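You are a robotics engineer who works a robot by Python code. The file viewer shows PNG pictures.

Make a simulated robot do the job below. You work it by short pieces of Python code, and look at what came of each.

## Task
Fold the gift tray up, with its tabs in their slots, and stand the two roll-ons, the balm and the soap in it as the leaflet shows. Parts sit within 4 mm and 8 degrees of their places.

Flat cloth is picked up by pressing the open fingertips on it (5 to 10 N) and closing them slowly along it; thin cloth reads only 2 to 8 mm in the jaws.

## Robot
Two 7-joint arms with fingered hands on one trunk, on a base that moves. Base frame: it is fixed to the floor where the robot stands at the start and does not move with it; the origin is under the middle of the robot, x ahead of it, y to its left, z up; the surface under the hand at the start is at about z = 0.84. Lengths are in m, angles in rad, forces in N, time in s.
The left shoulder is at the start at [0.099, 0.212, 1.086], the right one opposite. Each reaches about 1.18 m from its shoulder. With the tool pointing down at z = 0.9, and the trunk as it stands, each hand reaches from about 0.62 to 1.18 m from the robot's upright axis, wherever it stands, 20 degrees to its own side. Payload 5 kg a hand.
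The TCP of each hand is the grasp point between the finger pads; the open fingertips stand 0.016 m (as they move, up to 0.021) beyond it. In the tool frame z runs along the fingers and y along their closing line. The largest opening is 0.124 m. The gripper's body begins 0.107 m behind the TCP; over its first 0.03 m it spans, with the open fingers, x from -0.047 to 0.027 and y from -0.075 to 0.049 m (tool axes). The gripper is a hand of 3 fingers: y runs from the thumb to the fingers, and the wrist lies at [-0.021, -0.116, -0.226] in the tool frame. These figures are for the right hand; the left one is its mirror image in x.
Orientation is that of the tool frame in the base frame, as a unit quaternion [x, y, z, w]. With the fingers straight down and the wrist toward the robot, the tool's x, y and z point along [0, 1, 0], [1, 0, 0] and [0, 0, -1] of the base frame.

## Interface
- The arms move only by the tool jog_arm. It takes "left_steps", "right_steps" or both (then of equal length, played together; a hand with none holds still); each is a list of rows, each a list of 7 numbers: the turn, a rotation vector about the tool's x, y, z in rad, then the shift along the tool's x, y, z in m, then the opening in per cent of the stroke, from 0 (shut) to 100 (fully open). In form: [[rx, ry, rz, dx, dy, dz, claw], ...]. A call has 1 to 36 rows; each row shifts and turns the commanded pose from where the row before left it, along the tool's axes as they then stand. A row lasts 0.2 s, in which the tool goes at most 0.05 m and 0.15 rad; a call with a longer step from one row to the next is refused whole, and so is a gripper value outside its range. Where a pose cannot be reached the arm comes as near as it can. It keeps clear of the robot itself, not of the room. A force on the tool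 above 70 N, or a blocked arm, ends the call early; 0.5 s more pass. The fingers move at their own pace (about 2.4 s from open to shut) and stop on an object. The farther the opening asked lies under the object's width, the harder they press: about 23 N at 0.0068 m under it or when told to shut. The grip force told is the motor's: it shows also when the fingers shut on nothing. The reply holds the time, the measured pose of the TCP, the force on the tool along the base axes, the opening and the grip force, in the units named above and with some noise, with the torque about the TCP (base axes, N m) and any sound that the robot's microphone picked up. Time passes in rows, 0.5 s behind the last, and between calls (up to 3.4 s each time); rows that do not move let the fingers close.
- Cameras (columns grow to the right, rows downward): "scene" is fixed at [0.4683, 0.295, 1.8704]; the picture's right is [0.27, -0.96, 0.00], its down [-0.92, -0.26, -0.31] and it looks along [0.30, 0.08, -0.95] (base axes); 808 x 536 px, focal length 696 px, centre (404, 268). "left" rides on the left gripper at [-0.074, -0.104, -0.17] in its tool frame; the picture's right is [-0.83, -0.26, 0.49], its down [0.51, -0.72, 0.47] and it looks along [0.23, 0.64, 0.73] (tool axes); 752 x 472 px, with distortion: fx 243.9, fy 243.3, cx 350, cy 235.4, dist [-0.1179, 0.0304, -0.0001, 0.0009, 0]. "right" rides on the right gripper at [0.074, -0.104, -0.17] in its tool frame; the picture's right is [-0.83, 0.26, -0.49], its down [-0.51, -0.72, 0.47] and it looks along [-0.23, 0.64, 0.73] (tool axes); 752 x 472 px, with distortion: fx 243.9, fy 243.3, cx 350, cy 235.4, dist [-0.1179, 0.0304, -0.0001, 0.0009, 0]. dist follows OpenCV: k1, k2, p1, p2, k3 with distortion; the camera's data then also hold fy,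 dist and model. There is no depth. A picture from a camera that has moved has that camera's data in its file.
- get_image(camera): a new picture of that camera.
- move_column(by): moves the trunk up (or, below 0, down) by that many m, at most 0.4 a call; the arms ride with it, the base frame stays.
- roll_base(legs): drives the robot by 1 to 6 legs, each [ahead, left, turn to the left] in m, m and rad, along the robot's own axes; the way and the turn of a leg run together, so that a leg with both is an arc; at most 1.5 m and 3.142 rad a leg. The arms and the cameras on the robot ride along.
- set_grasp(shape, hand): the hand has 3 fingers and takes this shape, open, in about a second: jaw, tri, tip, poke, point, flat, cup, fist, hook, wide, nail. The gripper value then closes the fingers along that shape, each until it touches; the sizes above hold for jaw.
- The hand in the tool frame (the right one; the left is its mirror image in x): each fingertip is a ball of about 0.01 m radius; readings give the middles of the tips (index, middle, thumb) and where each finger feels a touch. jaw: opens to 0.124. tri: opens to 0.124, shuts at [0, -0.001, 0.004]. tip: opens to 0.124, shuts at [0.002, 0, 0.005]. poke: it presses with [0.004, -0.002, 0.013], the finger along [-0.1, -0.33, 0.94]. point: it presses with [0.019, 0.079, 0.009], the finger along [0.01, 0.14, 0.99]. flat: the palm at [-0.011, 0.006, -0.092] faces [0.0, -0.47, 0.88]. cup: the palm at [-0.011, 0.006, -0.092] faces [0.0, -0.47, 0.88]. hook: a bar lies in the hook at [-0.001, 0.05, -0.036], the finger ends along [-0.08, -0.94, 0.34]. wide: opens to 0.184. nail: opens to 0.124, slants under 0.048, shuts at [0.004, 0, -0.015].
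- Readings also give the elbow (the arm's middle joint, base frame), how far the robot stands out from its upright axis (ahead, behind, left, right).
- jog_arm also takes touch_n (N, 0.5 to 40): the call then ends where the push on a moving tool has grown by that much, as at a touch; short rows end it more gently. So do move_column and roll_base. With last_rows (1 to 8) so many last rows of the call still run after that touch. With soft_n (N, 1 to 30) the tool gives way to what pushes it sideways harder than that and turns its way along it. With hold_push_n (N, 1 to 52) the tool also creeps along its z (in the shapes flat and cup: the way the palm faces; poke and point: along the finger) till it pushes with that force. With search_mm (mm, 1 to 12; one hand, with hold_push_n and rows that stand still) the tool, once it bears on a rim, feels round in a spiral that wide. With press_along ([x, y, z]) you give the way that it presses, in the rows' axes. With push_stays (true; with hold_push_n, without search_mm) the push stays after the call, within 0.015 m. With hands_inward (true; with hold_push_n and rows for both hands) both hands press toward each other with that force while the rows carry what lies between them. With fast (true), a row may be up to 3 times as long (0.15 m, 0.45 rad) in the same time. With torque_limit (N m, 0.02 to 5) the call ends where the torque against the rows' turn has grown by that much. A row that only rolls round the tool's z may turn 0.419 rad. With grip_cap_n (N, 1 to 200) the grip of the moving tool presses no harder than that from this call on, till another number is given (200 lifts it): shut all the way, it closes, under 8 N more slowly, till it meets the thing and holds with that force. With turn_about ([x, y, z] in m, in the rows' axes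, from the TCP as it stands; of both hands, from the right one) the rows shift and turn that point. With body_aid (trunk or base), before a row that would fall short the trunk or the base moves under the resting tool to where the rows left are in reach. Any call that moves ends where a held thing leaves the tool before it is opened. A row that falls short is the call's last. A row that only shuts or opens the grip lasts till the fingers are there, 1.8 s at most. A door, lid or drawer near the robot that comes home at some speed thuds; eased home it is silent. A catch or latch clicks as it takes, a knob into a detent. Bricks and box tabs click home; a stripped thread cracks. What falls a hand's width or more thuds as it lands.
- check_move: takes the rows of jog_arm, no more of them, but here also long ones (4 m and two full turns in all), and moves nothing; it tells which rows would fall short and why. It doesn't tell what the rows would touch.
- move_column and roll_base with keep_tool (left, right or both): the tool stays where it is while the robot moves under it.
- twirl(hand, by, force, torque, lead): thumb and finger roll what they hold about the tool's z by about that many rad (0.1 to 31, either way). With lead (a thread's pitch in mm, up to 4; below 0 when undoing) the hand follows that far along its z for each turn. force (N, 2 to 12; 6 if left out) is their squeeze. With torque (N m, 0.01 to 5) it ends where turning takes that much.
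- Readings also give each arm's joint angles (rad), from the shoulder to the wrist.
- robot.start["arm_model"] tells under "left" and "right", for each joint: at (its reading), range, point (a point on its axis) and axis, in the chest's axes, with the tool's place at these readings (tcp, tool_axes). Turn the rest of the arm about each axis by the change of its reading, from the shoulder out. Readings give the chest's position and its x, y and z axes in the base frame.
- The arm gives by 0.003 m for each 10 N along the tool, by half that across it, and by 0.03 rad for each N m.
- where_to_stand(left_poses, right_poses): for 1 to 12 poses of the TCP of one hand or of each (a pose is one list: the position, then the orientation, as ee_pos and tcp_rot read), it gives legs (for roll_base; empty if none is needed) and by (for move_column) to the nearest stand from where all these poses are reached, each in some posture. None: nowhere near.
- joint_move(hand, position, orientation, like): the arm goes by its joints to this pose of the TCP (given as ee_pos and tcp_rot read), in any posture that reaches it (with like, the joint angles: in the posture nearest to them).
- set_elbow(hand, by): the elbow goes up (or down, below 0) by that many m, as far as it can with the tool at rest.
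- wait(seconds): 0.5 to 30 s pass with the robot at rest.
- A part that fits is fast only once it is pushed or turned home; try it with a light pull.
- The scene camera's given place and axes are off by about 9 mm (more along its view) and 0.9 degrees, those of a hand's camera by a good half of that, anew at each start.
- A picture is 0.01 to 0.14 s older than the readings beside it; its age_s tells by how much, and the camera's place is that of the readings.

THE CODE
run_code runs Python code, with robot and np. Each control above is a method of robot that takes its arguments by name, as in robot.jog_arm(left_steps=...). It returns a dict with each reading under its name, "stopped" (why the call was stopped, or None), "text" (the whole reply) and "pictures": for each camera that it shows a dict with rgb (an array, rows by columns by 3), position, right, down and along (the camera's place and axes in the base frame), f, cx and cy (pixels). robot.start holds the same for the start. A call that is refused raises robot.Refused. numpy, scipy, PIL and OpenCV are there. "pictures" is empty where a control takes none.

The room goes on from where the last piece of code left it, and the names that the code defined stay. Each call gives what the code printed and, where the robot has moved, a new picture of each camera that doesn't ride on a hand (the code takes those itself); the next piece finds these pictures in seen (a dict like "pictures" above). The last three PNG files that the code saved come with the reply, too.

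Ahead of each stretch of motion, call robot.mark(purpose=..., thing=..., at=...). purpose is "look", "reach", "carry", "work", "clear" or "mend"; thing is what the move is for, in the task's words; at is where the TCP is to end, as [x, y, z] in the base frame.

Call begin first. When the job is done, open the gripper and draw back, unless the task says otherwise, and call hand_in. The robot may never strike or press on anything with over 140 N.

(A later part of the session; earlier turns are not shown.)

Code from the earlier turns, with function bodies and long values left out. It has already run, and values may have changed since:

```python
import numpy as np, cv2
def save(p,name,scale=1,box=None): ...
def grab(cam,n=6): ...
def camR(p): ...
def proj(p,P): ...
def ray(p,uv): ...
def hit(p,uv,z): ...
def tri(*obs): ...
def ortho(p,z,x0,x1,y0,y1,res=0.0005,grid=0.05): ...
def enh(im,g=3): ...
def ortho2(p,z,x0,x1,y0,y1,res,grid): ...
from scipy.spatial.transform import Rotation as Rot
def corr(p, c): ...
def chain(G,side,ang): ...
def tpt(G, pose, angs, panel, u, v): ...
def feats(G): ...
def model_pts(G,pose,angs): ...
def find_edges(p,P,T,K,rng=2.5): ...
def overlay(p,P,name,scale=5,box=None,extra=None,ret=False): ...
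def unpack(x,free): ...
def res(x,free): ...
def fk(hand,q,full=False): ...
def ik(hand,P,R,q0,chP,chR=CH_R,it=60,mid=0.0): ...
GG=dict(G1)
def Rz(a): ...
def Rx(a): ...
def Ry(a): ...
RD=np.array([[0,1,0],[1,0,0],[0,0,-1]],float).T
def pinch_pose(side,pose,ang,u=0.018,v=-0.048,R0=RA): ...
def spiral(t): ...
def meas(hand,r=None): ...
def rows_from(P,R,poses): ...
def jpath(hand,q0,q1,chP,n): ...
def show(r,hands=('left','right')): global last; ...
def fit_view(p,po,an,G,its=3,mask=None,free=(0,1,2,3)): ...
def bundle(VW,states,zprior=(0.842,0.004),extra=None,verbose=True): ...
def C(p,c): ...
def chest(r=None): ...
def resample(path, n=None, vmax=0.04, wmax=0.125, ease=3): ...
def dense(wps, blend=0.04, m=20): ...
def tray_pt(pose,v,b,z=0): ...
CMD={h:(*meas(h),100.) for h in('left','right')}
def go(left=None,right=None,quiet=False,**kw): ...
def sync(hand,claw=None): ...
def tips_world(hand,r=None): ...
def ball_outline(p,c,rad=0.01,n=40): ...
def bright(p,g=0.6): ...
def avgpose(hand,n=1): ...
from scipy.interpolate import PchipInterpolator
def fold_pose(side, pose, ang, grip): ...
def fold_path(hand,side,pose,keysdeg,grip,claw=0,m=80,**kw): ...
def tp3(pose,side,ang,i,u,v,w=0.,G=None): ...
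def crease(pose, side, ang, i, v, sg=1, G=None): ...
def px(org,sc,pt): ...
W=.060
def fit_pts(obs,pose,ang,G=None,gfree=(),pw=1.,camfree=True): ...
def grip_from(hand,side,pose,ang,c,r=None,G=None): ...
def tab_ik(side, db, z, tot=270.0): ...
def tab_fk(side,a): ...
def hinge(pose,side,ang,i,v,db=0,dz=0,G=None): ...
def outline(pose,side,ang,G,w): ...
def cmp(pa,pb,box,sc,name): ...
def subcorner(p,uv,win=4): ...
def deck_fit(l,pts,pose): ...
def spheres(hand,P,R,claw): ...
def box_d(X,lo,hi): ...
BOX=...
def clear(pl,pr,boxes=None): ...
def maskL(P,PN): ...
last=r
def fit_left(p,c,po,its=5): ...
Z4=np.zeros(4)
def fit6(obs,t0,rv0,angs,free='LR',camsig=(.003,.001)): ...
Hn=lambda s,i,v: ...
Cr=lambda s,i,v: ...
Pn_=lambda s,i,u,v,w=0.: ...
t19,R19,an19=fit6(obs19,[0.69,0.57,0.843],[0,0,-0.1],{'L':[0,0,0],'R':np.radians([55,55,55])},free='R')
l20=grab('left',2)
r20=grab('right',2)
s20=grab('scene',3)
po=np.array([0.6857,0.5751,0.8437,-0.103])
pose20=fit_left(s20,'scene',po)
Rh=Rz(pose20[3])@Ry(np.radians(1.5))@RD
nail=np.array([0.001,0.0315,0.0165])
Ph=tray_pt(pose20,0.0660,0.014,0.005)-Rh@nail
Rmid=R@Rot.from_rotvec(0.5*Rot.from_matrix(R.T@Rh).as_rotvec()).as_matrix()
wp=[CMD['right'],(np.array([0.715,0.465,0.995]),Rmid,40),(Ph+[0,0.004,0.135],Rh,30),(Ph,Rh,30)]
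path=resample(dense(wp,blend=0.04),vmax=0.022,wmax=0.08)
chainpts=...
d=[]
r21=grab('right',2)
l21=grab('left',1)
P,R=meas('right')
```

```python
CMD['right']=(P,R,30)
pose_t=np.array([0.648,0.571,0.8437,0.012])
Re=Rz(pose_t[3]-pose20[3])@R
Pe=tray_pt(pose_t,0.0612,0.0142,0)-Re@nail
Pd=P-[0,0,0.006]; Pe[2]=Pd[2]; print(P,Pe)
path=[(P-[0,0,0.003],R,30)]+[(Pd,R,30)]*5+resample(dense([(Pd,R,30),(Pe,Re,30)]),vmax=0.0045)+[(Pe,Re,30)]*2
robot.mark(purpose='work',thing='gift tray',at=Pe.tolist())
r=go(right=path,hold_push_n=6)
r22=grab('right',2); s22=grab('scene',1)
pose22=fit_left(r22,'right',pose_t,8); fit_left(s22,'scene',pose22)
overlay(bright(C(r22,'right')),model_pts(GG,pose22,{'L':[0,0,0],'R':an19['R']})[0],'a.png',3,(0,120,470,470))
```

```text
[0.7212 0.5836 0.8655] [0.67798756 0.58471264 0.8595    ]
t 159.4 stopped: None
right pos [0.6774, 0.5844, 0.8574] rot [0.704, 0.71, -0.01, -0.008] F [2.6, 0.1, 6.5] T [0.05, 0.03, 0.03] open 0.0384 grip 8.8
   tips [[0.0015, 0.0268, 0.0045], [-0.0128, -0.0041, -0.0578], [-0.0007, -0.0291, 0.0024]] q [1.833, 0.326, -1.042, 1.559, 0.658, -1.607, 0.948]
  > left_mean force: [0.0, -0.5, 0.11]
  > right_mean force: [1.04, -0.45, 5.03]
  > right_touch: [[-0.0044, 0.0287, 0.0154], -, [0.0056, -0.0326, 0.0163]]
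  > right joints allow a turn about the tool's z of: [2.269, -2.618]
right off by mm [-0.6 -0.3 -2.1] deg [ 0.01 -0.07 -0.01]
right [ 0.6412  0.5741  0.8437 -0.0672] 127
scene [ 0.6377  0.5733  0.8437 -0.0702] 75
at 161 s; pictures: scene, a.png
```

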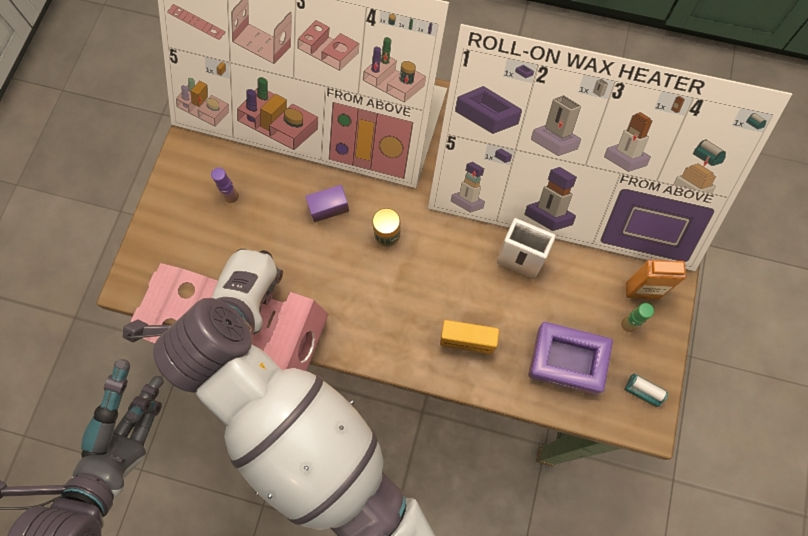

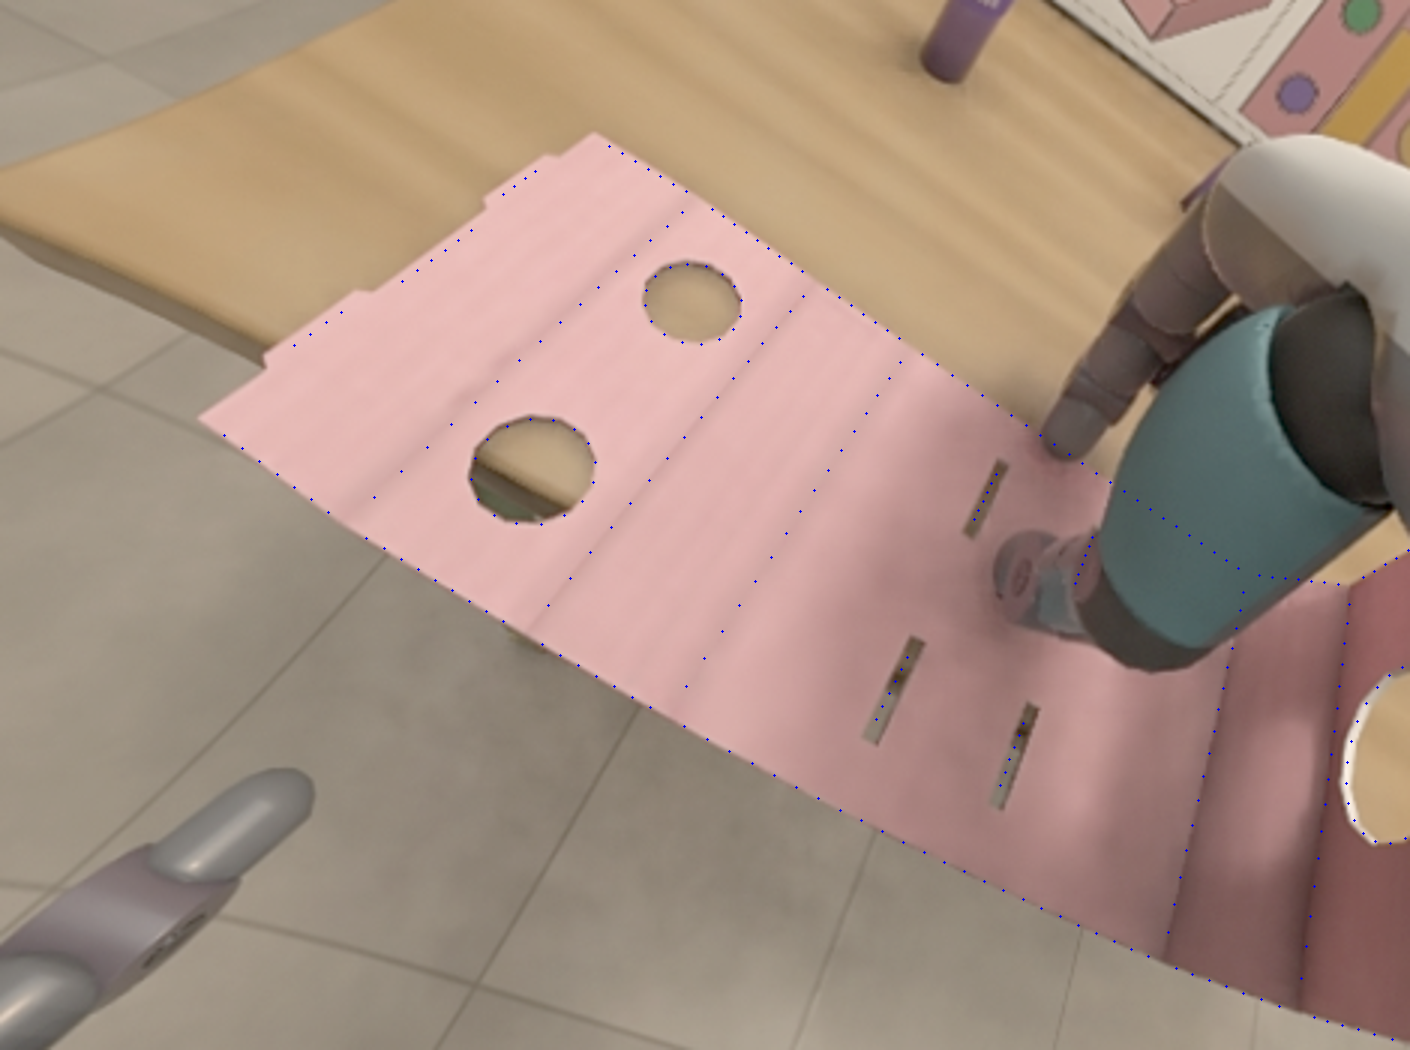

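```python
pose22=np.array([0.6405,0.5740,0.8437,-0.068])
P,R=meas('right'); P=P-[0,0,0.002]; CMD['right']=(P,R,30)
Rh=Rz(pose22[3])@RD; nail=np.array([0.0005,0.0305,0.016])
Ph=tray_pt(pose22,0.053,0.008,0.003)-Rh@nail; print(P,Ph)
robot.mark(purpose='work',thing='gift tray',at=(Ph-[0,0,0.003]).tolist())
path=resample(dense([CMD['right'],(P+[0.001,0,0.011],R,30),(Ph+[0,0,0.004],Rh,30),(Ph+[0,0,0.001],Rh,30)],blend=0.003),vmax=0.007,ease=2)
r=go(right=path)
P,R=meas('right'); print('nail in tray',Rz(-pose22[3])@(P+R@nail-pose22[:3]))
CMD['right']=(P,R,30)
r=go(right=[(P-[0,0,0.002],R,30)]+[(P-[0,0,0.003],R,30)]*7,hold_push_n=12,push_stays=True)
r23=grab('right',2); s23=grab('scene',2); l23=grab('left',2)
pose23=fit_left(r23,'right',pose22,4); fit_left(s23,'scene',pose22); fit_left(l23,'left',pose22)
overlay(bright(C(r23,'right')),model_pts(GG,pose23,{'L':[0,0,0],'R':an19['R']})[0],'a.png',3,(0,120,470,470))
overlay(bright(C(l23,'left')),model_pts(GG,pose23,{'L':[0,0,0],'R':an19['R']})[0],'b.png',6,(200,280,440,460))
```

```text
[0.6774 0.5844 0.8554] [0.66345761 0.57995385 0.8627    ]
t 163.2 stopped: None
right pos [0.6621, 0.5787, 0.8611] rot [0.729, 0.685, 0.0, 0.0] F [0.2, 0.9, 1.2] T [-0.02, 0.04, 0.01] open 0.0353 grip 0.0
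   tips [[0.0008, 0.0278, 0.0062], [-0.0122, -0.0047, -0.0568], [0.0002, -0.0287, 0.0042]] q [1.822, 0.339, -1.042, 1.627, 0.611, -1.667, 1.035]
  > right joints allow a turn about the tool's z of: [2.269, -2.967]
right off by mm [-1.4 -1.3 -2.6] deg [0.   0.   0.33]
nail in tray [0.05172732 0.00683325 0.0014    ]
t 165.3 stopped: None
right pos [0.6629, 0.5796, 0.8583] rot [0.731, 0.683, 0.002, 0.0] F [0.0, -0.3, 12.2] T [0.1, 0.03, -0.02] open 0.0373 grip 0.1
   tips [[0.0008, 0.0278, 0.0062], [-0.0122, -0.0047, -0.0568], [-0.0001, -0.0293, 0.0033]] q [1.813, 0.337, -1.042, 1.625, 0.599, -1.662, 1.042]
  > left_mean force: [0.14, -0.26, -0.2]
  > right_mean force: [0.16, -0.65, 12.55]
  > right_touch: [[0.0051, 0.0313, 0.017], -, [0.0045, -0.0343, 0.0161]]
  > right joints allow a turn about the tool's z of: [2.269, -2.967]
right off by mm [0.8 0.9 0.2] deg [ 0.16 -0.17 -0.32]
right [ 0.6342  0.5731  0.8437 -0.0679] 142
scene [ 0.6342  0.5733  0.8437 -0.0712] 90
left [ 0.63    0.5737  0.8437 -0.064 ] 106
at 169 s; pictures: scene, a.png, b.png
```

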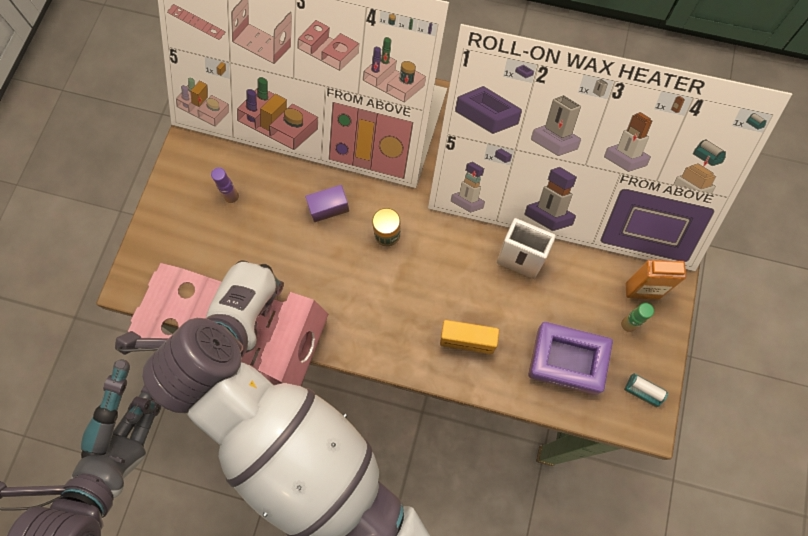

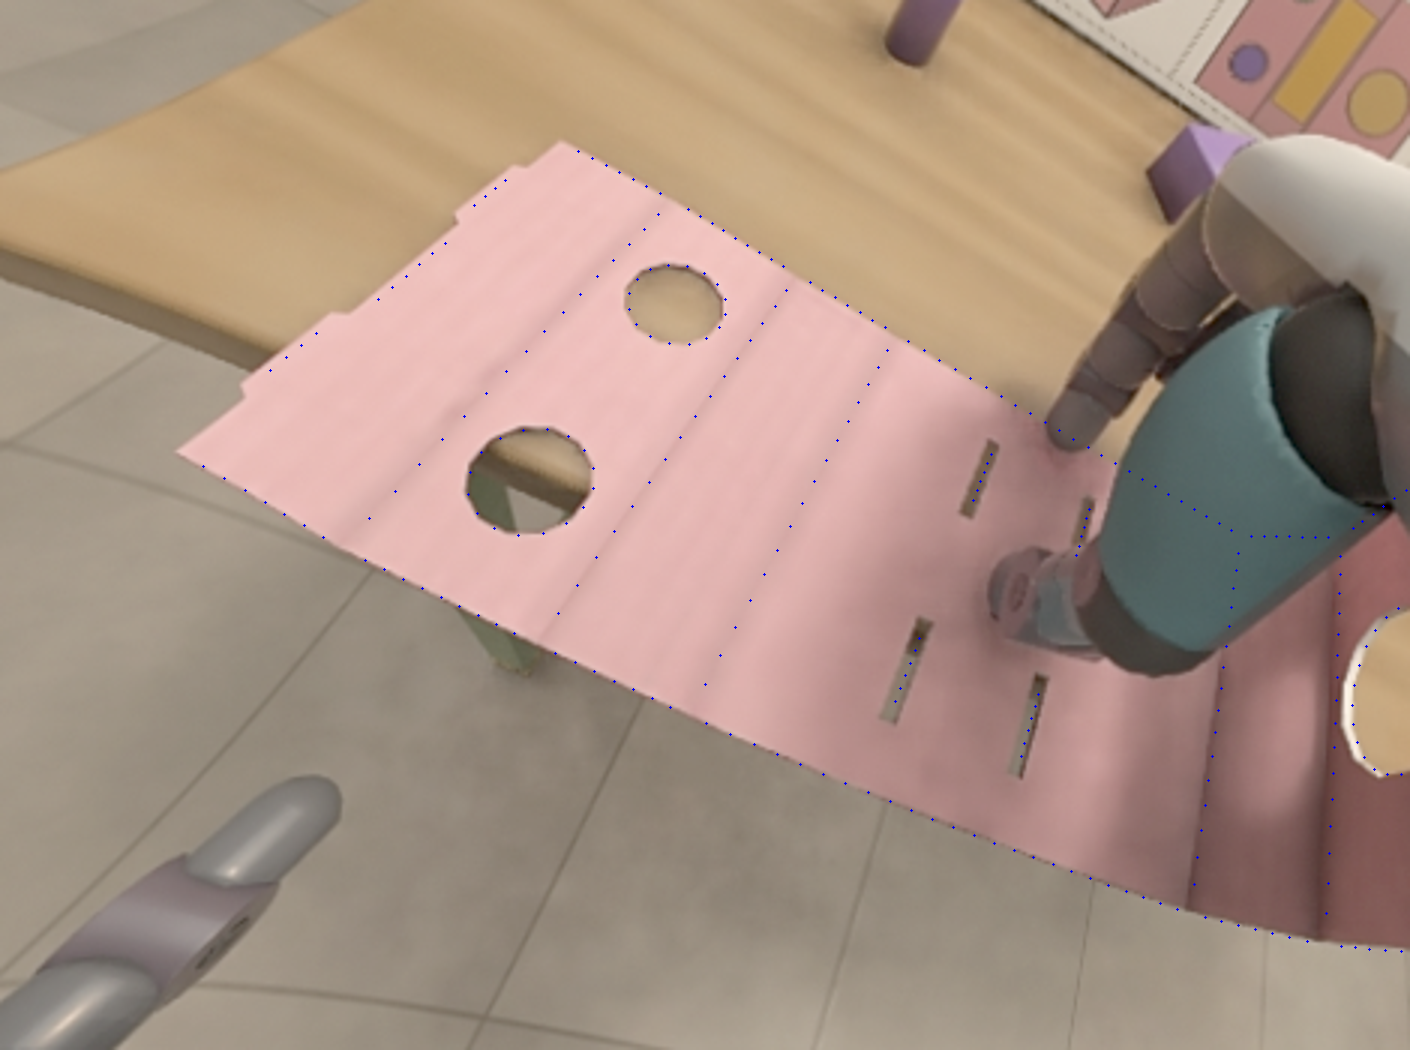

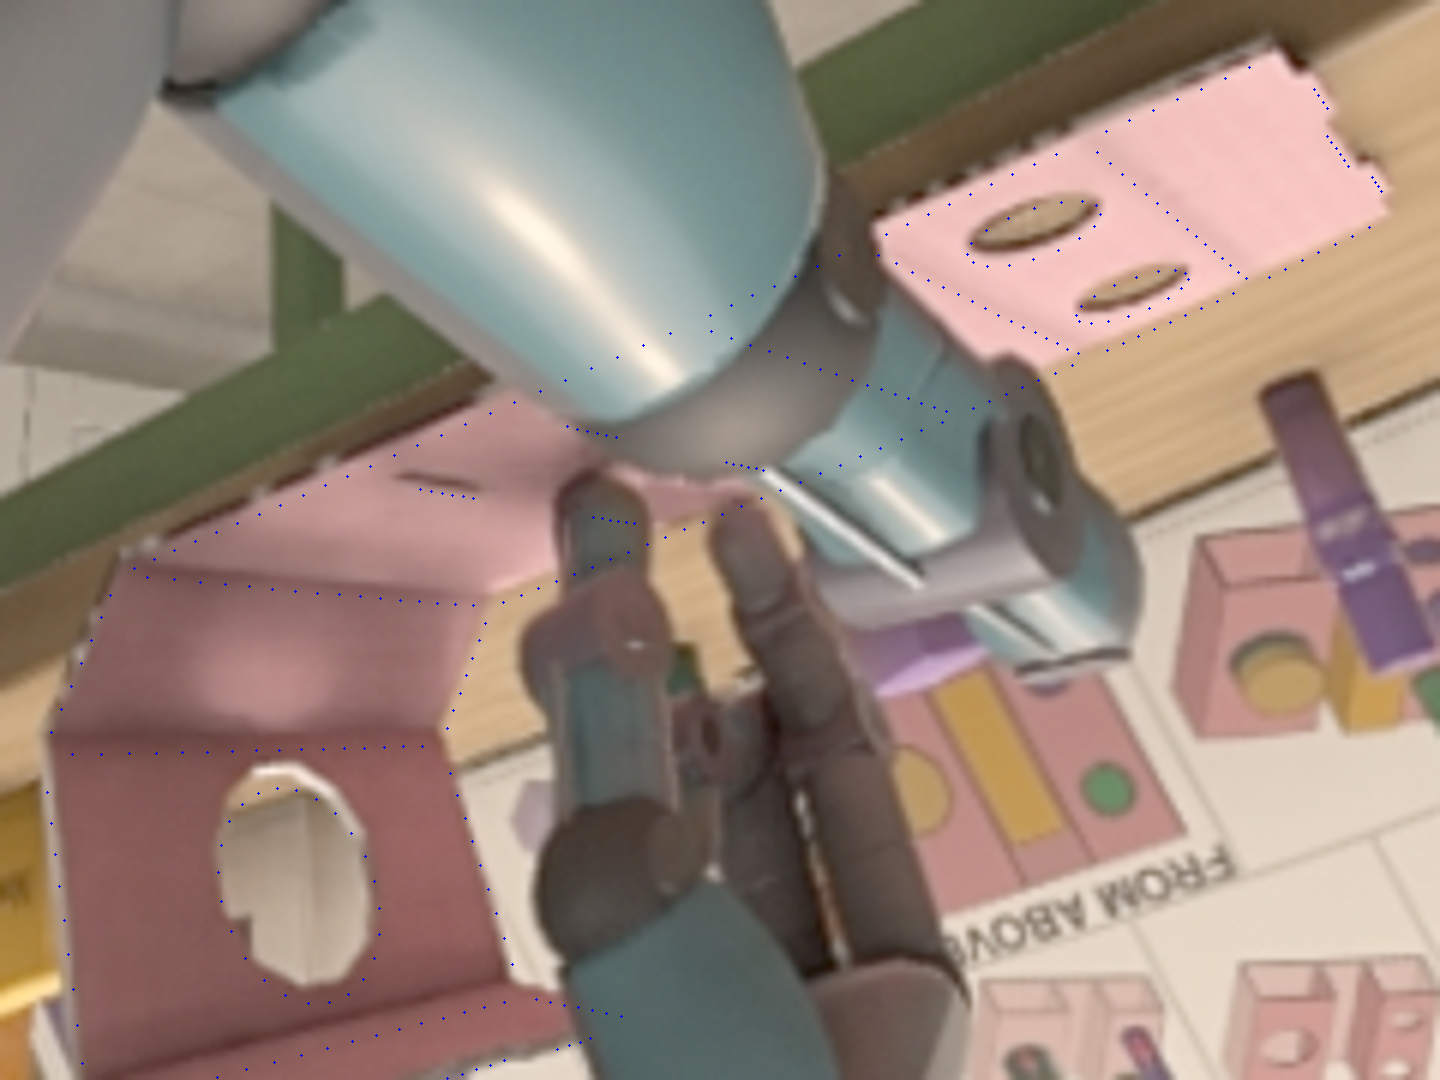

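```python
poseL=np.array([0.6342,0.5732,0.8423,-0.069])
gL=dict(u=0.0160,v=-0.0495,c=np.array([-0.002,-0.0005,0.004]),a=0.0)
Pp,Rp=fold_pose('L',poseL,[0,0,0],gL); Pp=Pp+[0,0,0.001]; print(Pp)
P,R=meas('left'); CMD['left']=(P,R,100)
Ppre=Pp-0.035*Rp[:,2]
path=resample(dense([CMD['left'],(Ppre,Rp,40),(Pp,Rp,20)],blend=0.01),vmax=0.008)
for q in path[::2]: print(q[0].round(3),round(q[2]))
robot.mark(purpose='reach',thing='gift tray',at=Pp.tolist())
path=[(P_,R_,min(c_,30)) for P_,R_,c_ in path[:-2]]+[(P_,R_,18) for P_,R_,c_ in path[-2:]]
r=go(left=path)
l24=grab('left',2); r24=grab('right',2)
q=fit_left(r24,'right',pose23,4)
T=tips_world('left'); print('tips in tray',((T-q[:3])@Rz(q[3])).round(4))
cam=bright(C(r24,'right')); overlay(cam,np.vstack([model_pts(GG,q,{'L':[0,0,0],'R':an19['R']})[0],ball_outline(cam,T[0],.0087),ball_outline(cam,T[2])]),'a.png',5,(0,150,280,400))
cam=bright(C(l24,'left')); overlay(cam,np.vstack([model_pts(GG,q,{'L':[0,0,0],'R':an19['R']})[0],ball_outline(cam,T[0],.0087)]),'b.png',6,(230,220,440,400))
```

```text
[0.59213433 0.74049832 0.8428    ]
[0.532 0.722 0.839] 96
[0.542 0.73  0.841] 74
[0.554 0.74  0.842] 48
[0.569 0.742 0.843] 33
[0.584 0.741 0.843] 24
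[0.592 0.74  0.843] 20
t 172.7 stopped: None
left pos [0.5923, 0.7401, 0.8416] rot [0.481, -0.516, 0.518, -0.484] F [1.1, -0.1, -0.6] T [-0.03, 0.0, 0.0] open 0.0203 grip 0.0
   tips [[-0.0013, 0.0203, 0.0048], [0.0128, -0.0037, -0.0562], [0.0009, -0.0217, 0.0043]] q [0.902, -0.129, 0.014, 2.19, -0.037, -1.534, 3.009]
  > right_touch: [[0.0056, 0.0311, 0.0173], -, [0.0043, -0.0339, 0.016]]
  > left joints allow a turn about the tool's z of: [4.538, -0.524]
left off by mm [ 0.2 -0.4 -1.2] deg [ 0.05 -0.29 -0.  ]
right [ 0.6345  0.573   0.8437 -0.0695] 134
tips in tray [[-0.0488  0.1651 -0.0224]
 [-0.1099  0.1509  0.0013]
 [-0.0495  0.1628  0.0196]]
at 173 s; pictures: scene, a.png, b.png
```

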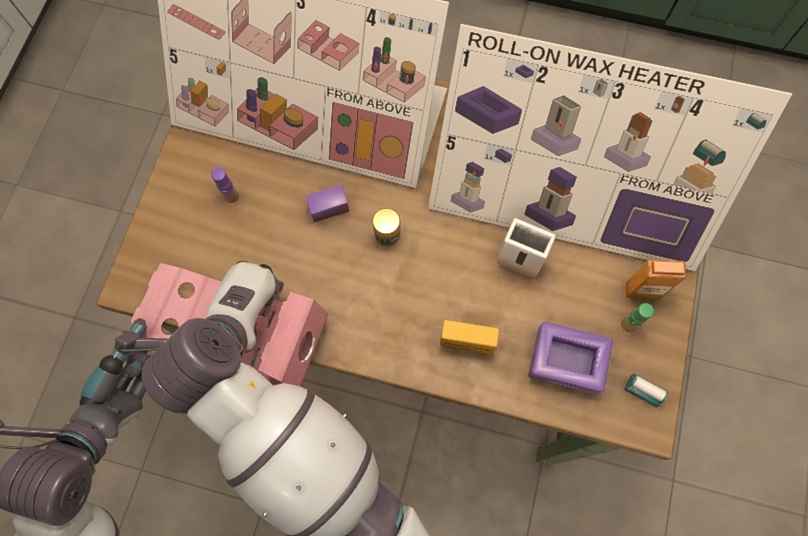

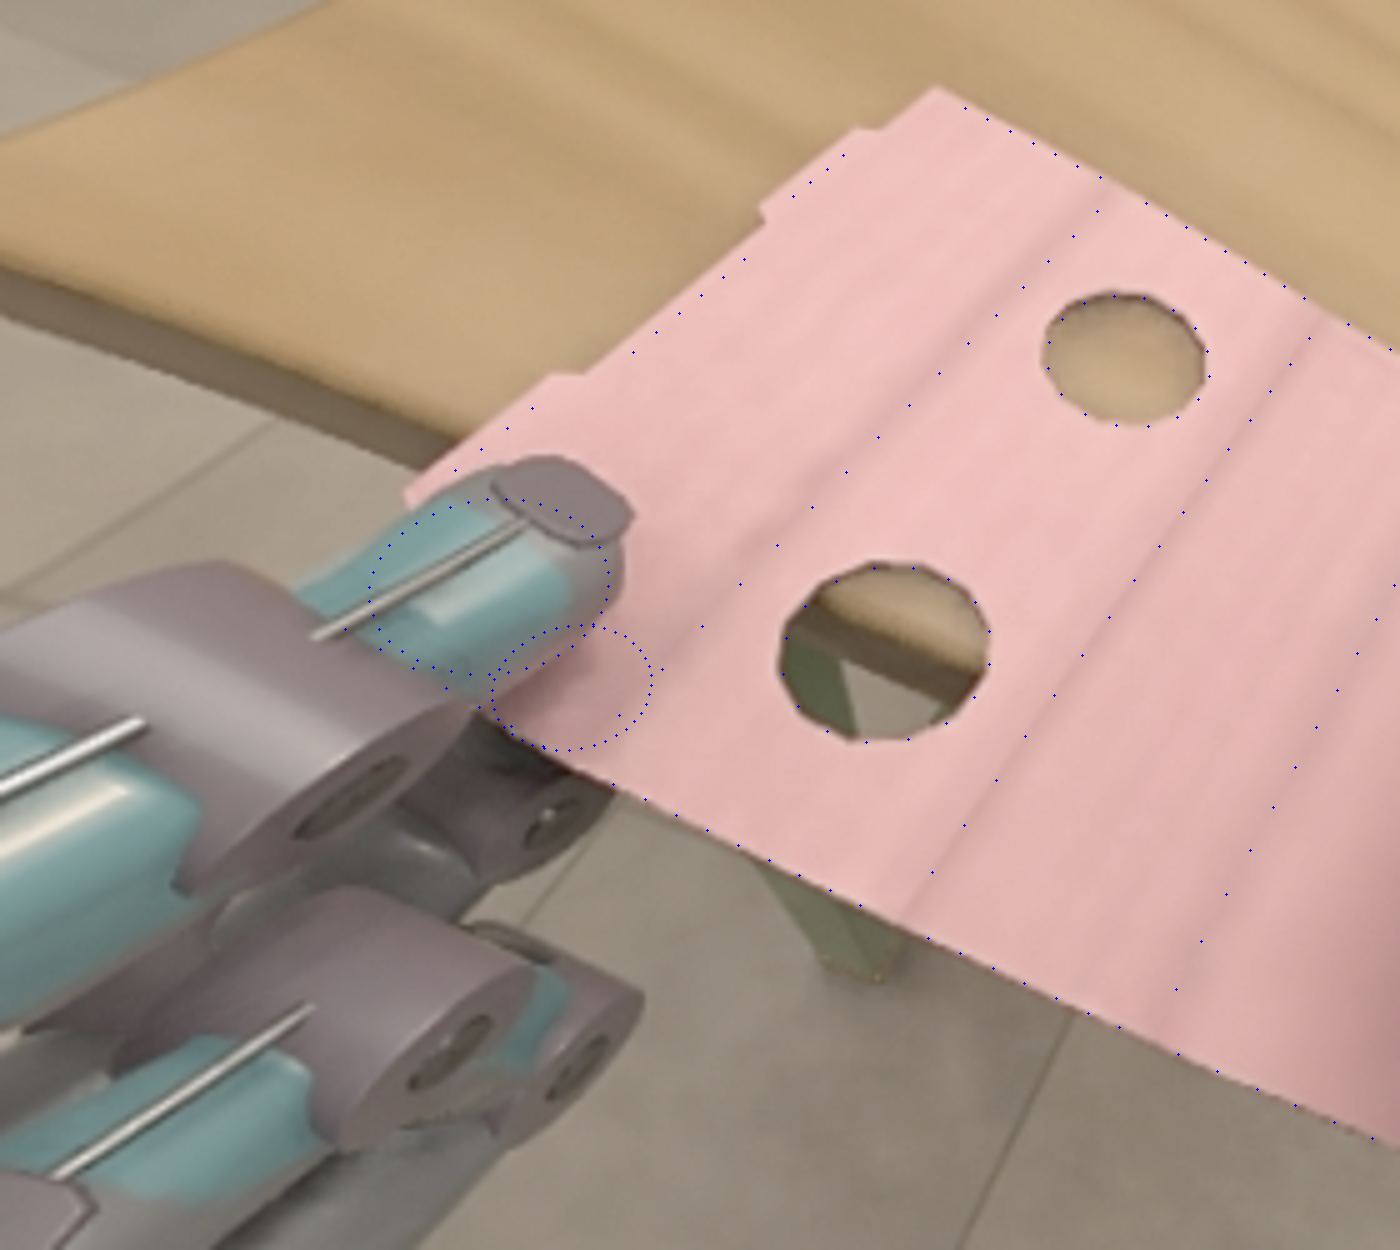

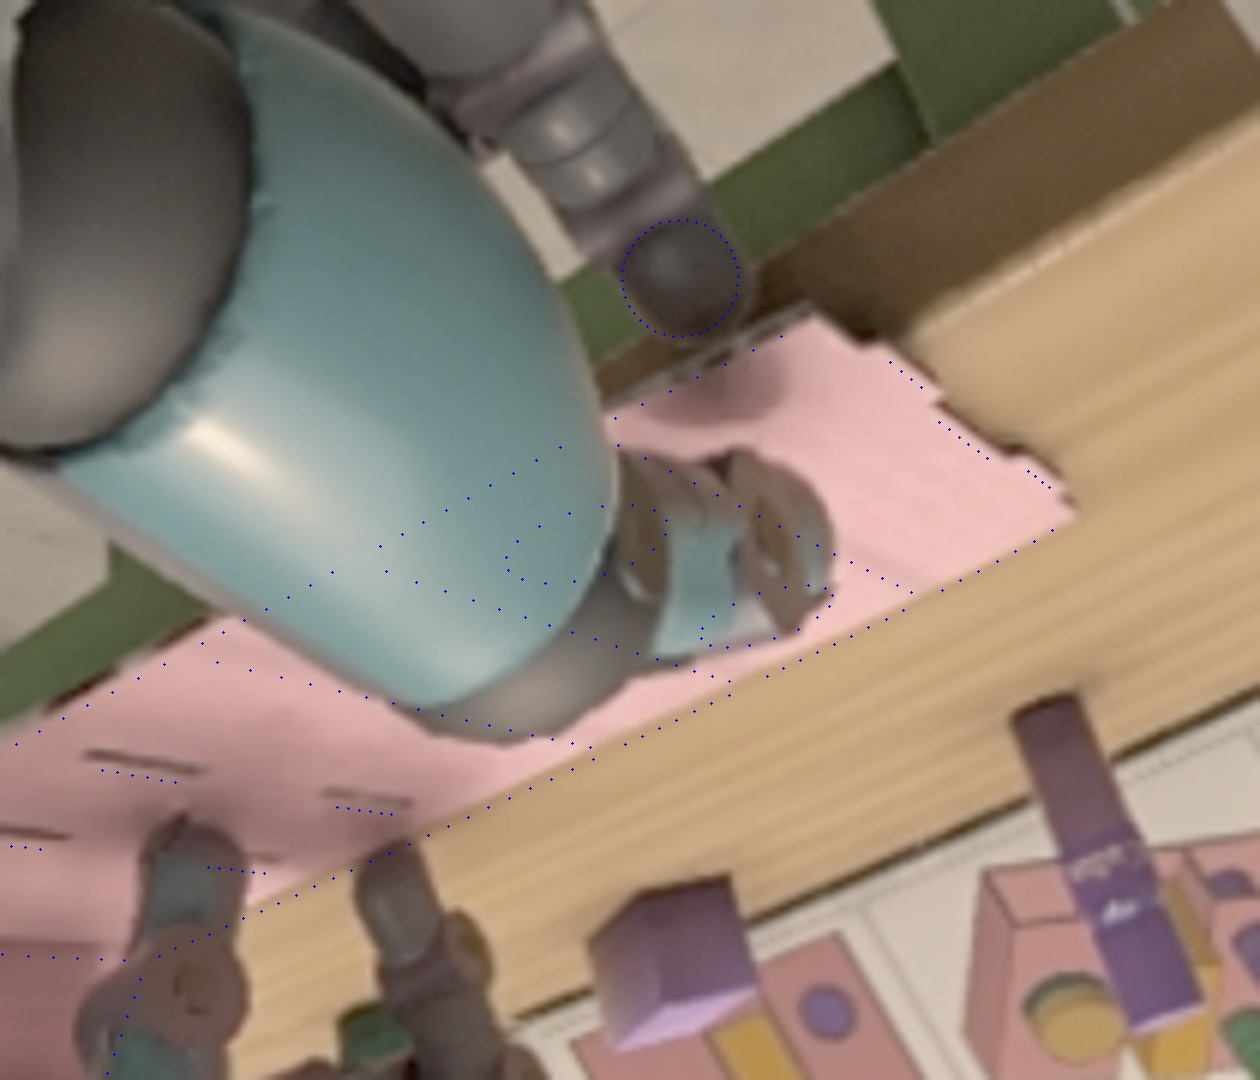

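```python
P,R=meas('left'); CMD['left']=(P,R,18)
Pq=P+Rz(poseL[3])@np.array([0,0.002,0.0008])
robot.mark(purpose='work',thing='gift tray',at=Pq.tolist())
r=go(left=[(Pq,R,18)]+[(Pq,R,0)]*4)
P,R=meas('right'); P=P-[0,0,0.004]; CMD['right']=(P,R,30)
Rh=Rz(poseL[3])@RD; Ph=tray_pt(poseL,0.0265,0.008,0.001+0.016+0.004)
print(P,Ph)
robot.mark(purpose='mend',thing='gift tray',at=(Ph-[0,0,0.004]).tolist())
up=P+[0.002,0,0.018]
path=[(P+[0.001,0,0.005],R,30),(P+[0.002,0,0.012],R,30),(up,R,30),(up,Rh,21),(Ph+[0,0,0.006],Rh,21),(Ph+[0,0,0.003],Rh,21),(Ph+[0,0,0.001],Rh,21)]
r=go(right=path)
r25=grab('right',2); q=fit_left(r25,'right',pose23,4)
T=tips_world('right'); print('tips in tray',((T-q[:3])@Rz(q[3])).round(4))
save(bright(r25),'a.png',3,(0,120,470,470))
```

```text
t 174.7 stopped: None
left pos [0.5932, 0.7418, 0.8437] rot [0.482, -0.516, 0.518, -0.484] F [1.1, -1.2, 0.5] T [-0.02, 0.05, -0.05] open 0.0 grip 22.9
   tips [[-0.0031, 0.0078, 0.0044], [0.0136, -0.004, -0.0669], [-0.0004, -0.009, 0.003]] q [0.908, -0.127, 0.019, 2.189, -0.031, -1.538, 3.007]
  > left_mean force: [0.71, -0.58, 0.48]
  > left_touch: [[-0.0024, 0.0007, 0.0048], -, [-0.0012, -0.0012, 0.003]]
  > right_mean force: [-0.12, 0.65, 11.56]
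  > right_touch: [[0.0047, 0.0309, 0.017], -, [0.006, -0.0338, 0.0168]]
  > left joints allow a turn about the tool's z of: [4.538, -0.524]
left off by mm [ 0.8 -0.3  1.3] deg [-0.06  0.06  0.06]
[0.663  0.58   0.8543] [0.6611885  0.57935391 0.8633    ]
t 176.5 stopped: None
right pos [0.6591, 0.5794, 0.8637] rot [0.731, 0.683, -0.005, -0.004] F [-1.0, 0.6, 0.9] T [0.01, 0.01, 0.01] open 0.025 grip 0.0
   tips [[0.0019, 0.0223, 0.0052], [-0.0132, -0.0045, -0.0561], [0.0005, -0.0236, 0.0043]] q [1.819, 0.332, -1.031, 1.621, 0.613, -1.682, 1.031]
  > left_touch: [[-0.0027, 0.0011, 0.0058], -, [-0.001, -0.001, 0.0034]]
  > right_touch: [[0.0049, 0.0252, 0.0174], -, -]
  > right joints allow a turn about the tool's z of: [2.443, -2.793]
right off by mm [-2.1  0.  -0.6] deg [-0.06  0.73  0.06]
right [ 0.6367  0.5748  0.8437 -0.0575] 74
tips in tray [[ 0.0443  0.0075  0.0145]
 [ 0.0181 -0.0072  0.0762]
 [-0.0016  0.0066  0.016 ]]
at 177 s; pictures: scene, a.png
```

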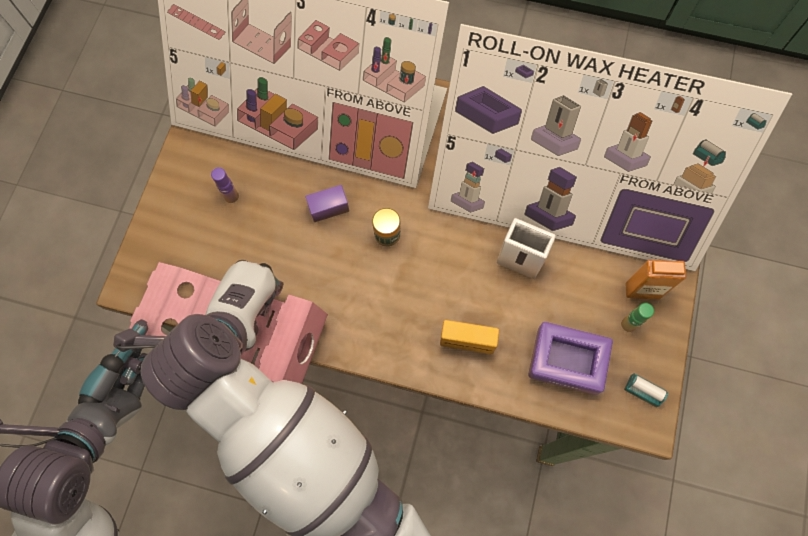

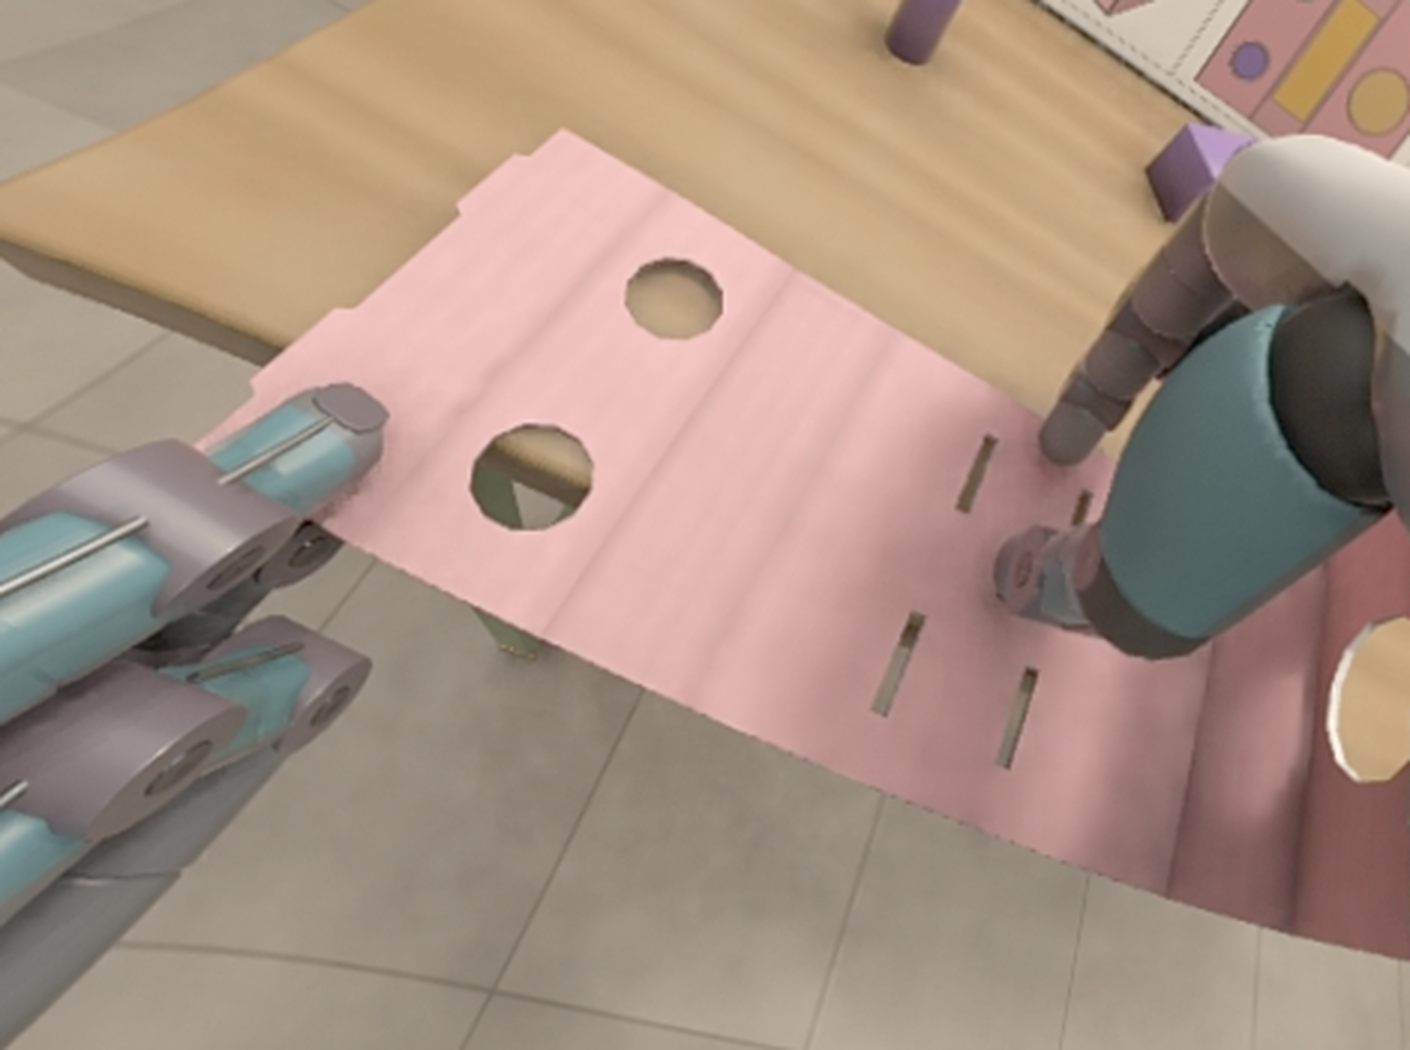

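```python
P,R=meas('right'); CMD['right']=(P,R,21)
Rh=Rz(poseL[3])@RD; P1=P+[0.002,0,0]
robot.mark(purpose='work',thing='gift tray',at=(P1-[0,0,0.005]).tolist())
r=go(right=[(P1-[0,0,0.003],Rh,21)]+[(P1-[0,0,0.006],Rh,21)]*7,hold_push_n=12,push_stays=True)
r26=grab('right',2); q=fit_left(r26,'right',pose23,4); s26=grab('scene',1); fit_left(s26,'scene',q)
T=tips_world('right'); print('tips in tray',((T-q[:3])@Rz(q[3])).round(4))
T=tips_world('left'); print('left tips in tray',((T-q[:3])@Rz(q[3])).round(4), last['left_force'],last['left_wrist_torque'])
overlay(bright(C(r26,'right')),model_pts(GG,q,{'L':[0,0,0],'R':an19['R']})[0],'a.png',3,(0,120,470,470))
```

```text
t 178.7 stopped: None
right pos [0.6628, 0.5786, 0.8594] rot [0.731, 0.682, 0.004, 0.001] F [-2.5, -1.1, 13.6] T [0.07, -0.11, 0.02] open 0.0219 grip 0.1
   tips [[0.0025, 0.021, 0.0055], [-0.0132, -0.0045, -0.0561], [0.0005, -0.0236, 0.0043]] q [1.806, 0.335, -1.031, 1.627, 0.592, -1.665, 1.035]
  > left_mean force: [0.85, -0.04, 0.44]
  > left_touch: [[-0.0029, 0.0013, 0.0051], -, [-0.0012, -0.0006, 0.0032]]
  > right_mean force: [-2.08, -0.67, 13.7]
  > right_touch: [[0.0066, 0.0239, 0.0166], -, [0.0057, -0.0287, 0.0161]]
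  > right joints allow a turn about the tool's z of: [2.269, -2.967]
right off by mm [ 1.7 -0.8  1.7] deg [ 0.23 -0.41 -0.02]
right [ 0.6345  0.573   0.8437 -0.0639] 101
scene [ 0.634   0.5735  0.8437 -0.066 ] 85
tips in tray [[ 0.049   0.0098  0.0104]
 [ 0.023  -0.0061  0.0717]
 [ 0.0044  0.008   0.0112]]
left tips in tray [[-0.0477  0.1695 -0.0079]
 [-0.1234  0.1531  0.0021]
 [-0.0492  0.1667  0.0089]] [0.6, -0.4, 0.3] [-0.04, 0.09, 0.0]
at 179 s; pictures: scene, a.png
```

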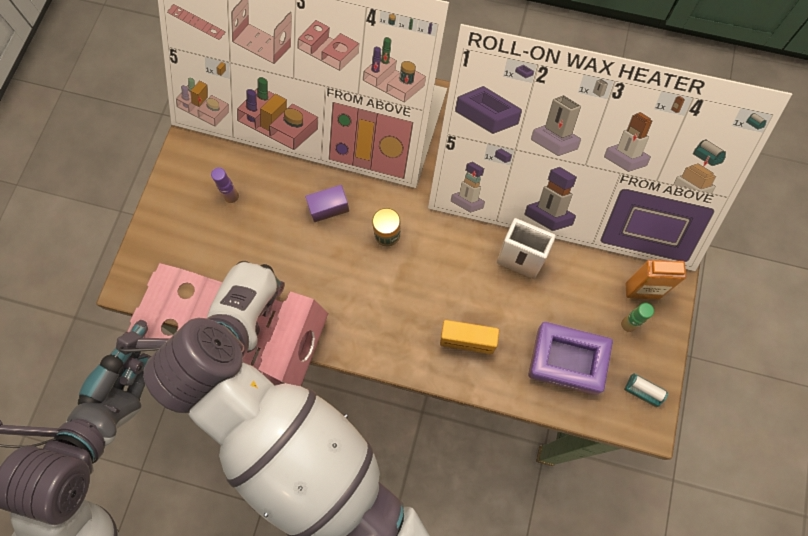

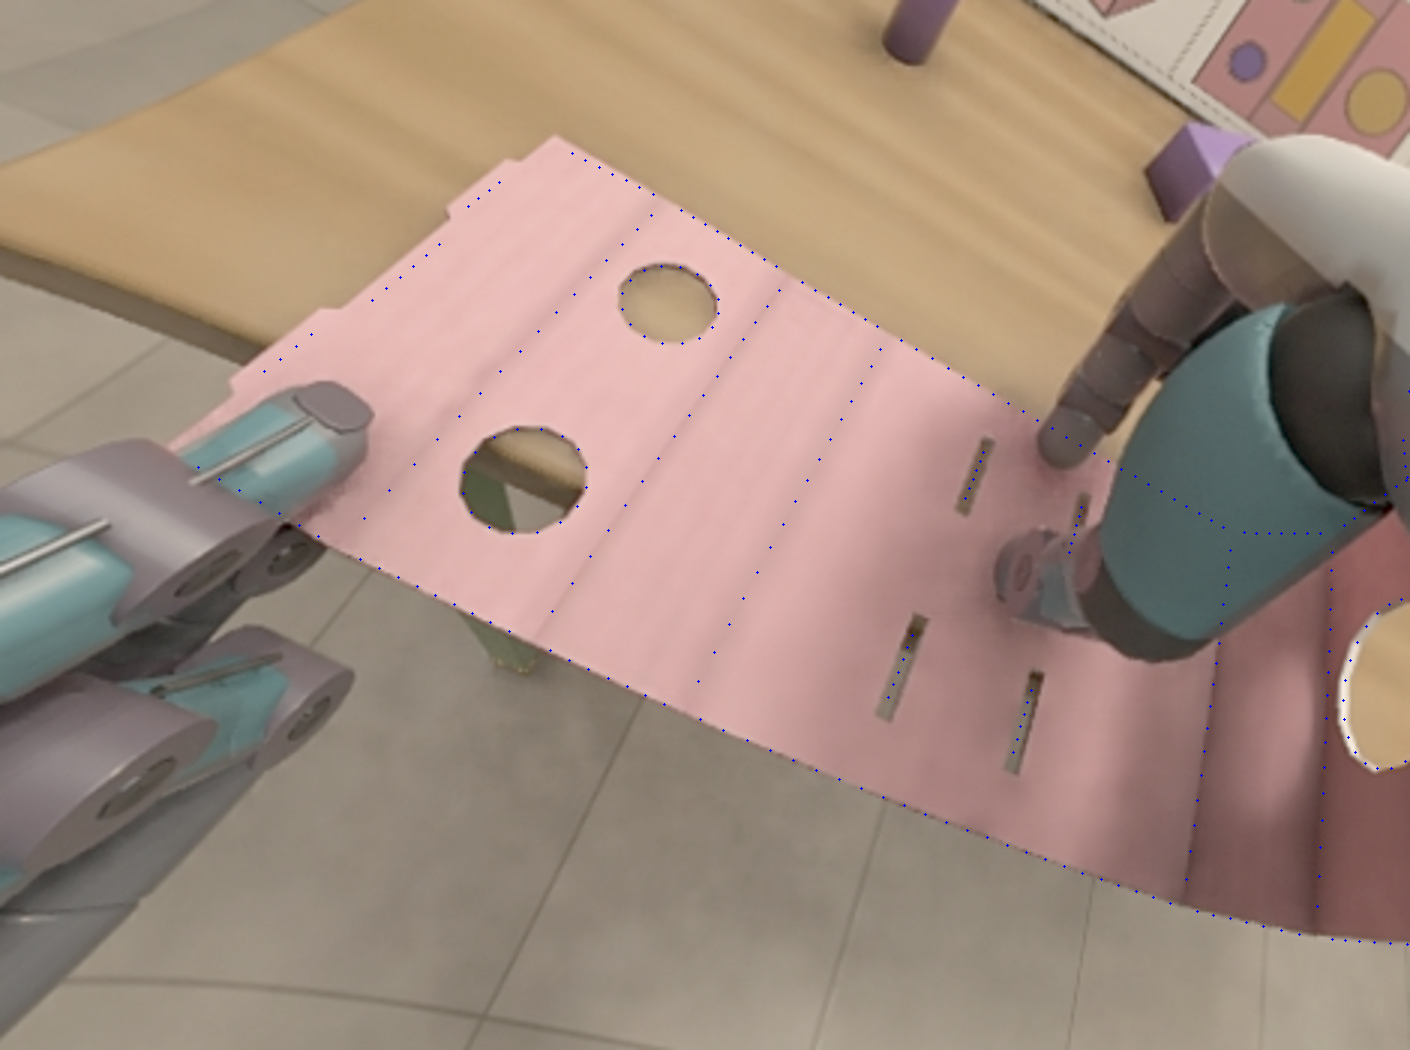

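```python
poseL=np.array([0.6343,0.5732,0.8423,-0.0645])
hovL=tab_ik('L',0,0.0050,268); print(hovL)
KL=[(0,0,5),(5,14,26),(14,36,58),(28,58,78),(55,72,90),(76,78,94),tuple(hovL)]
for k in KL: print(np.round(k,1),tab_fk('L',k))
P,R=meas('left'); CMD['left']=(np.array([0.5932,0.7418,0.8437]),R,0)
X=CMD['left'][0]+R@np.array([-0.002,0,0.004]); print(Rz(-poseL[3])@(X-poseL[:3]))
def fold_path2(hand,side,pose,keysdeg,grip,lags,claw=0,m=100,**kw):
    K=np.radians(np.array(keysdeg,float)); t=np.r_[0,np.cumsum(np.abs(np.diff(K,axis=0)).sum(1))]; f=PchipInterpolator(t,K)
    xs=np.linspace(0,t[-1],m)
    ps=[fold_pose(side,pose,f(x),dict(grip,a=np.radians(np.interp(x,t,lags)))) for x in xs]
    dP=CMD[hand][0]-ps[0][0]; dR=Rot.from_matrix(CMD[hand][1]@ps[0][1].T).as_rotvec()
    print('start mismatch mm',(dP*1000).round(1),'deg',np.degrees(dR).round(1))
    out=[]
    for i,(P,R) in enumerate(ps):
        w=max(0,1-i/(0.4*m)); out.append((P+w*dP,Rot.from_rotvec(w*dR).as_matrix()@R,claw))
    return resample(out,**kw),[f(x) for x in xs]
gL=dict(u=0.0177,v=-0.0482,c=np.array([-0.002,0.0,0.004]),a=0.0)
pathL,angs=fold_path2('left','L',poseL,KL,gL,[5,-3,-7,-8,-8,-8,-7],vmax=0.012,wmax=0.12)
print(len(pathL))
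PRh,RRh=meas('right'); clear(pathL,[(PRh,RRh,21)],{'table':BOX['table']})
X,rr=spheres('right',PRh,RRh,21); d=[]
for a in angs[::4]:
    cp=np.array([tp3(poseL,'L',a,i,u,v) for i,L in enumerate((.0354,.0433,.037)) for u in np.linspace(0,L,6) for v in np.linspace(-W,W,25)])
    d.append(int(1000*(np.linalg.norm(X[:,None]-cp[None],axis=2)-rr[:,None]).min()))
print('card to holder',d)
print(robot.check_move(left_steps=rows_from(*CMD['left'][:2],pathL[1::2]))['text'][:200])
```

```text
[88.70671573 82.67543402 96.61785026]
[0 0 5] [-158.8    3.2]
[ 5 14 26] [-145.6   43.3]
[14 36 58] [-94.1  76.8]
[28 58 78] [-42.1  70. ]
[55 72 90] [-8.1 41.4]
[76 78 94] [ 0.9 19.1]
[88.7 82.7 96.6] [0. 5.]
[-0.04787671  0.16759025  0.00141406]
start mismatch mm [ 0.3 -0.1 -0.1] deg [ 0.1 -0.2 -0.1]
42
hands [115, 111, 105, 101, 97, 94, 92, 91, 91, 91, 93, 91, 88, 86, 84, 81, 79, 77, 75, 73, 71, 64, 57, 51, 46, 43, 41, 40, 36, 32, 28, 24, 20, 16, 12, 10, 9, 10, 12, 12, 13, 13]
L [8, 8, 8, 8, 10, 12, 15, 18, 22, 27, 31, 35, 39, 41, 42, 43, 44, 45, 46, 47, 47, 48, 47, 46, 46, 46, 45, 45, 45, 45, 45, 44, 43, 42, 40, 38, 36, 34, 32, 29, 27, 26]
R [0, 0, 0, 0, 0, 0, 0, 0, 0, 0, 0, 0, 0, 0, 0, 0, 0, 0, 0, 0, 0, 0, 0, 0, 0, 0, 0, 0, 0, 0, 0, 0, 0, 0, 0, 0, 0, 0, 0, 0, 0, 0]
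card to holder [51, 51, 51, 51, 51, 51, 51, 51, 51, 51, 51, 51, 51, 51, 51, 44, 36, 28, 22, 18, 14, 9, 8, 6, 6]
every row is in reach
left fingertips at the last pose, as now bent (base frame): [[0.588, 0.598, 0.865], [0.513, 0.613, 0.882], [0.587, 0.615, 0.869]]
at 179 s; pictures: scene
```

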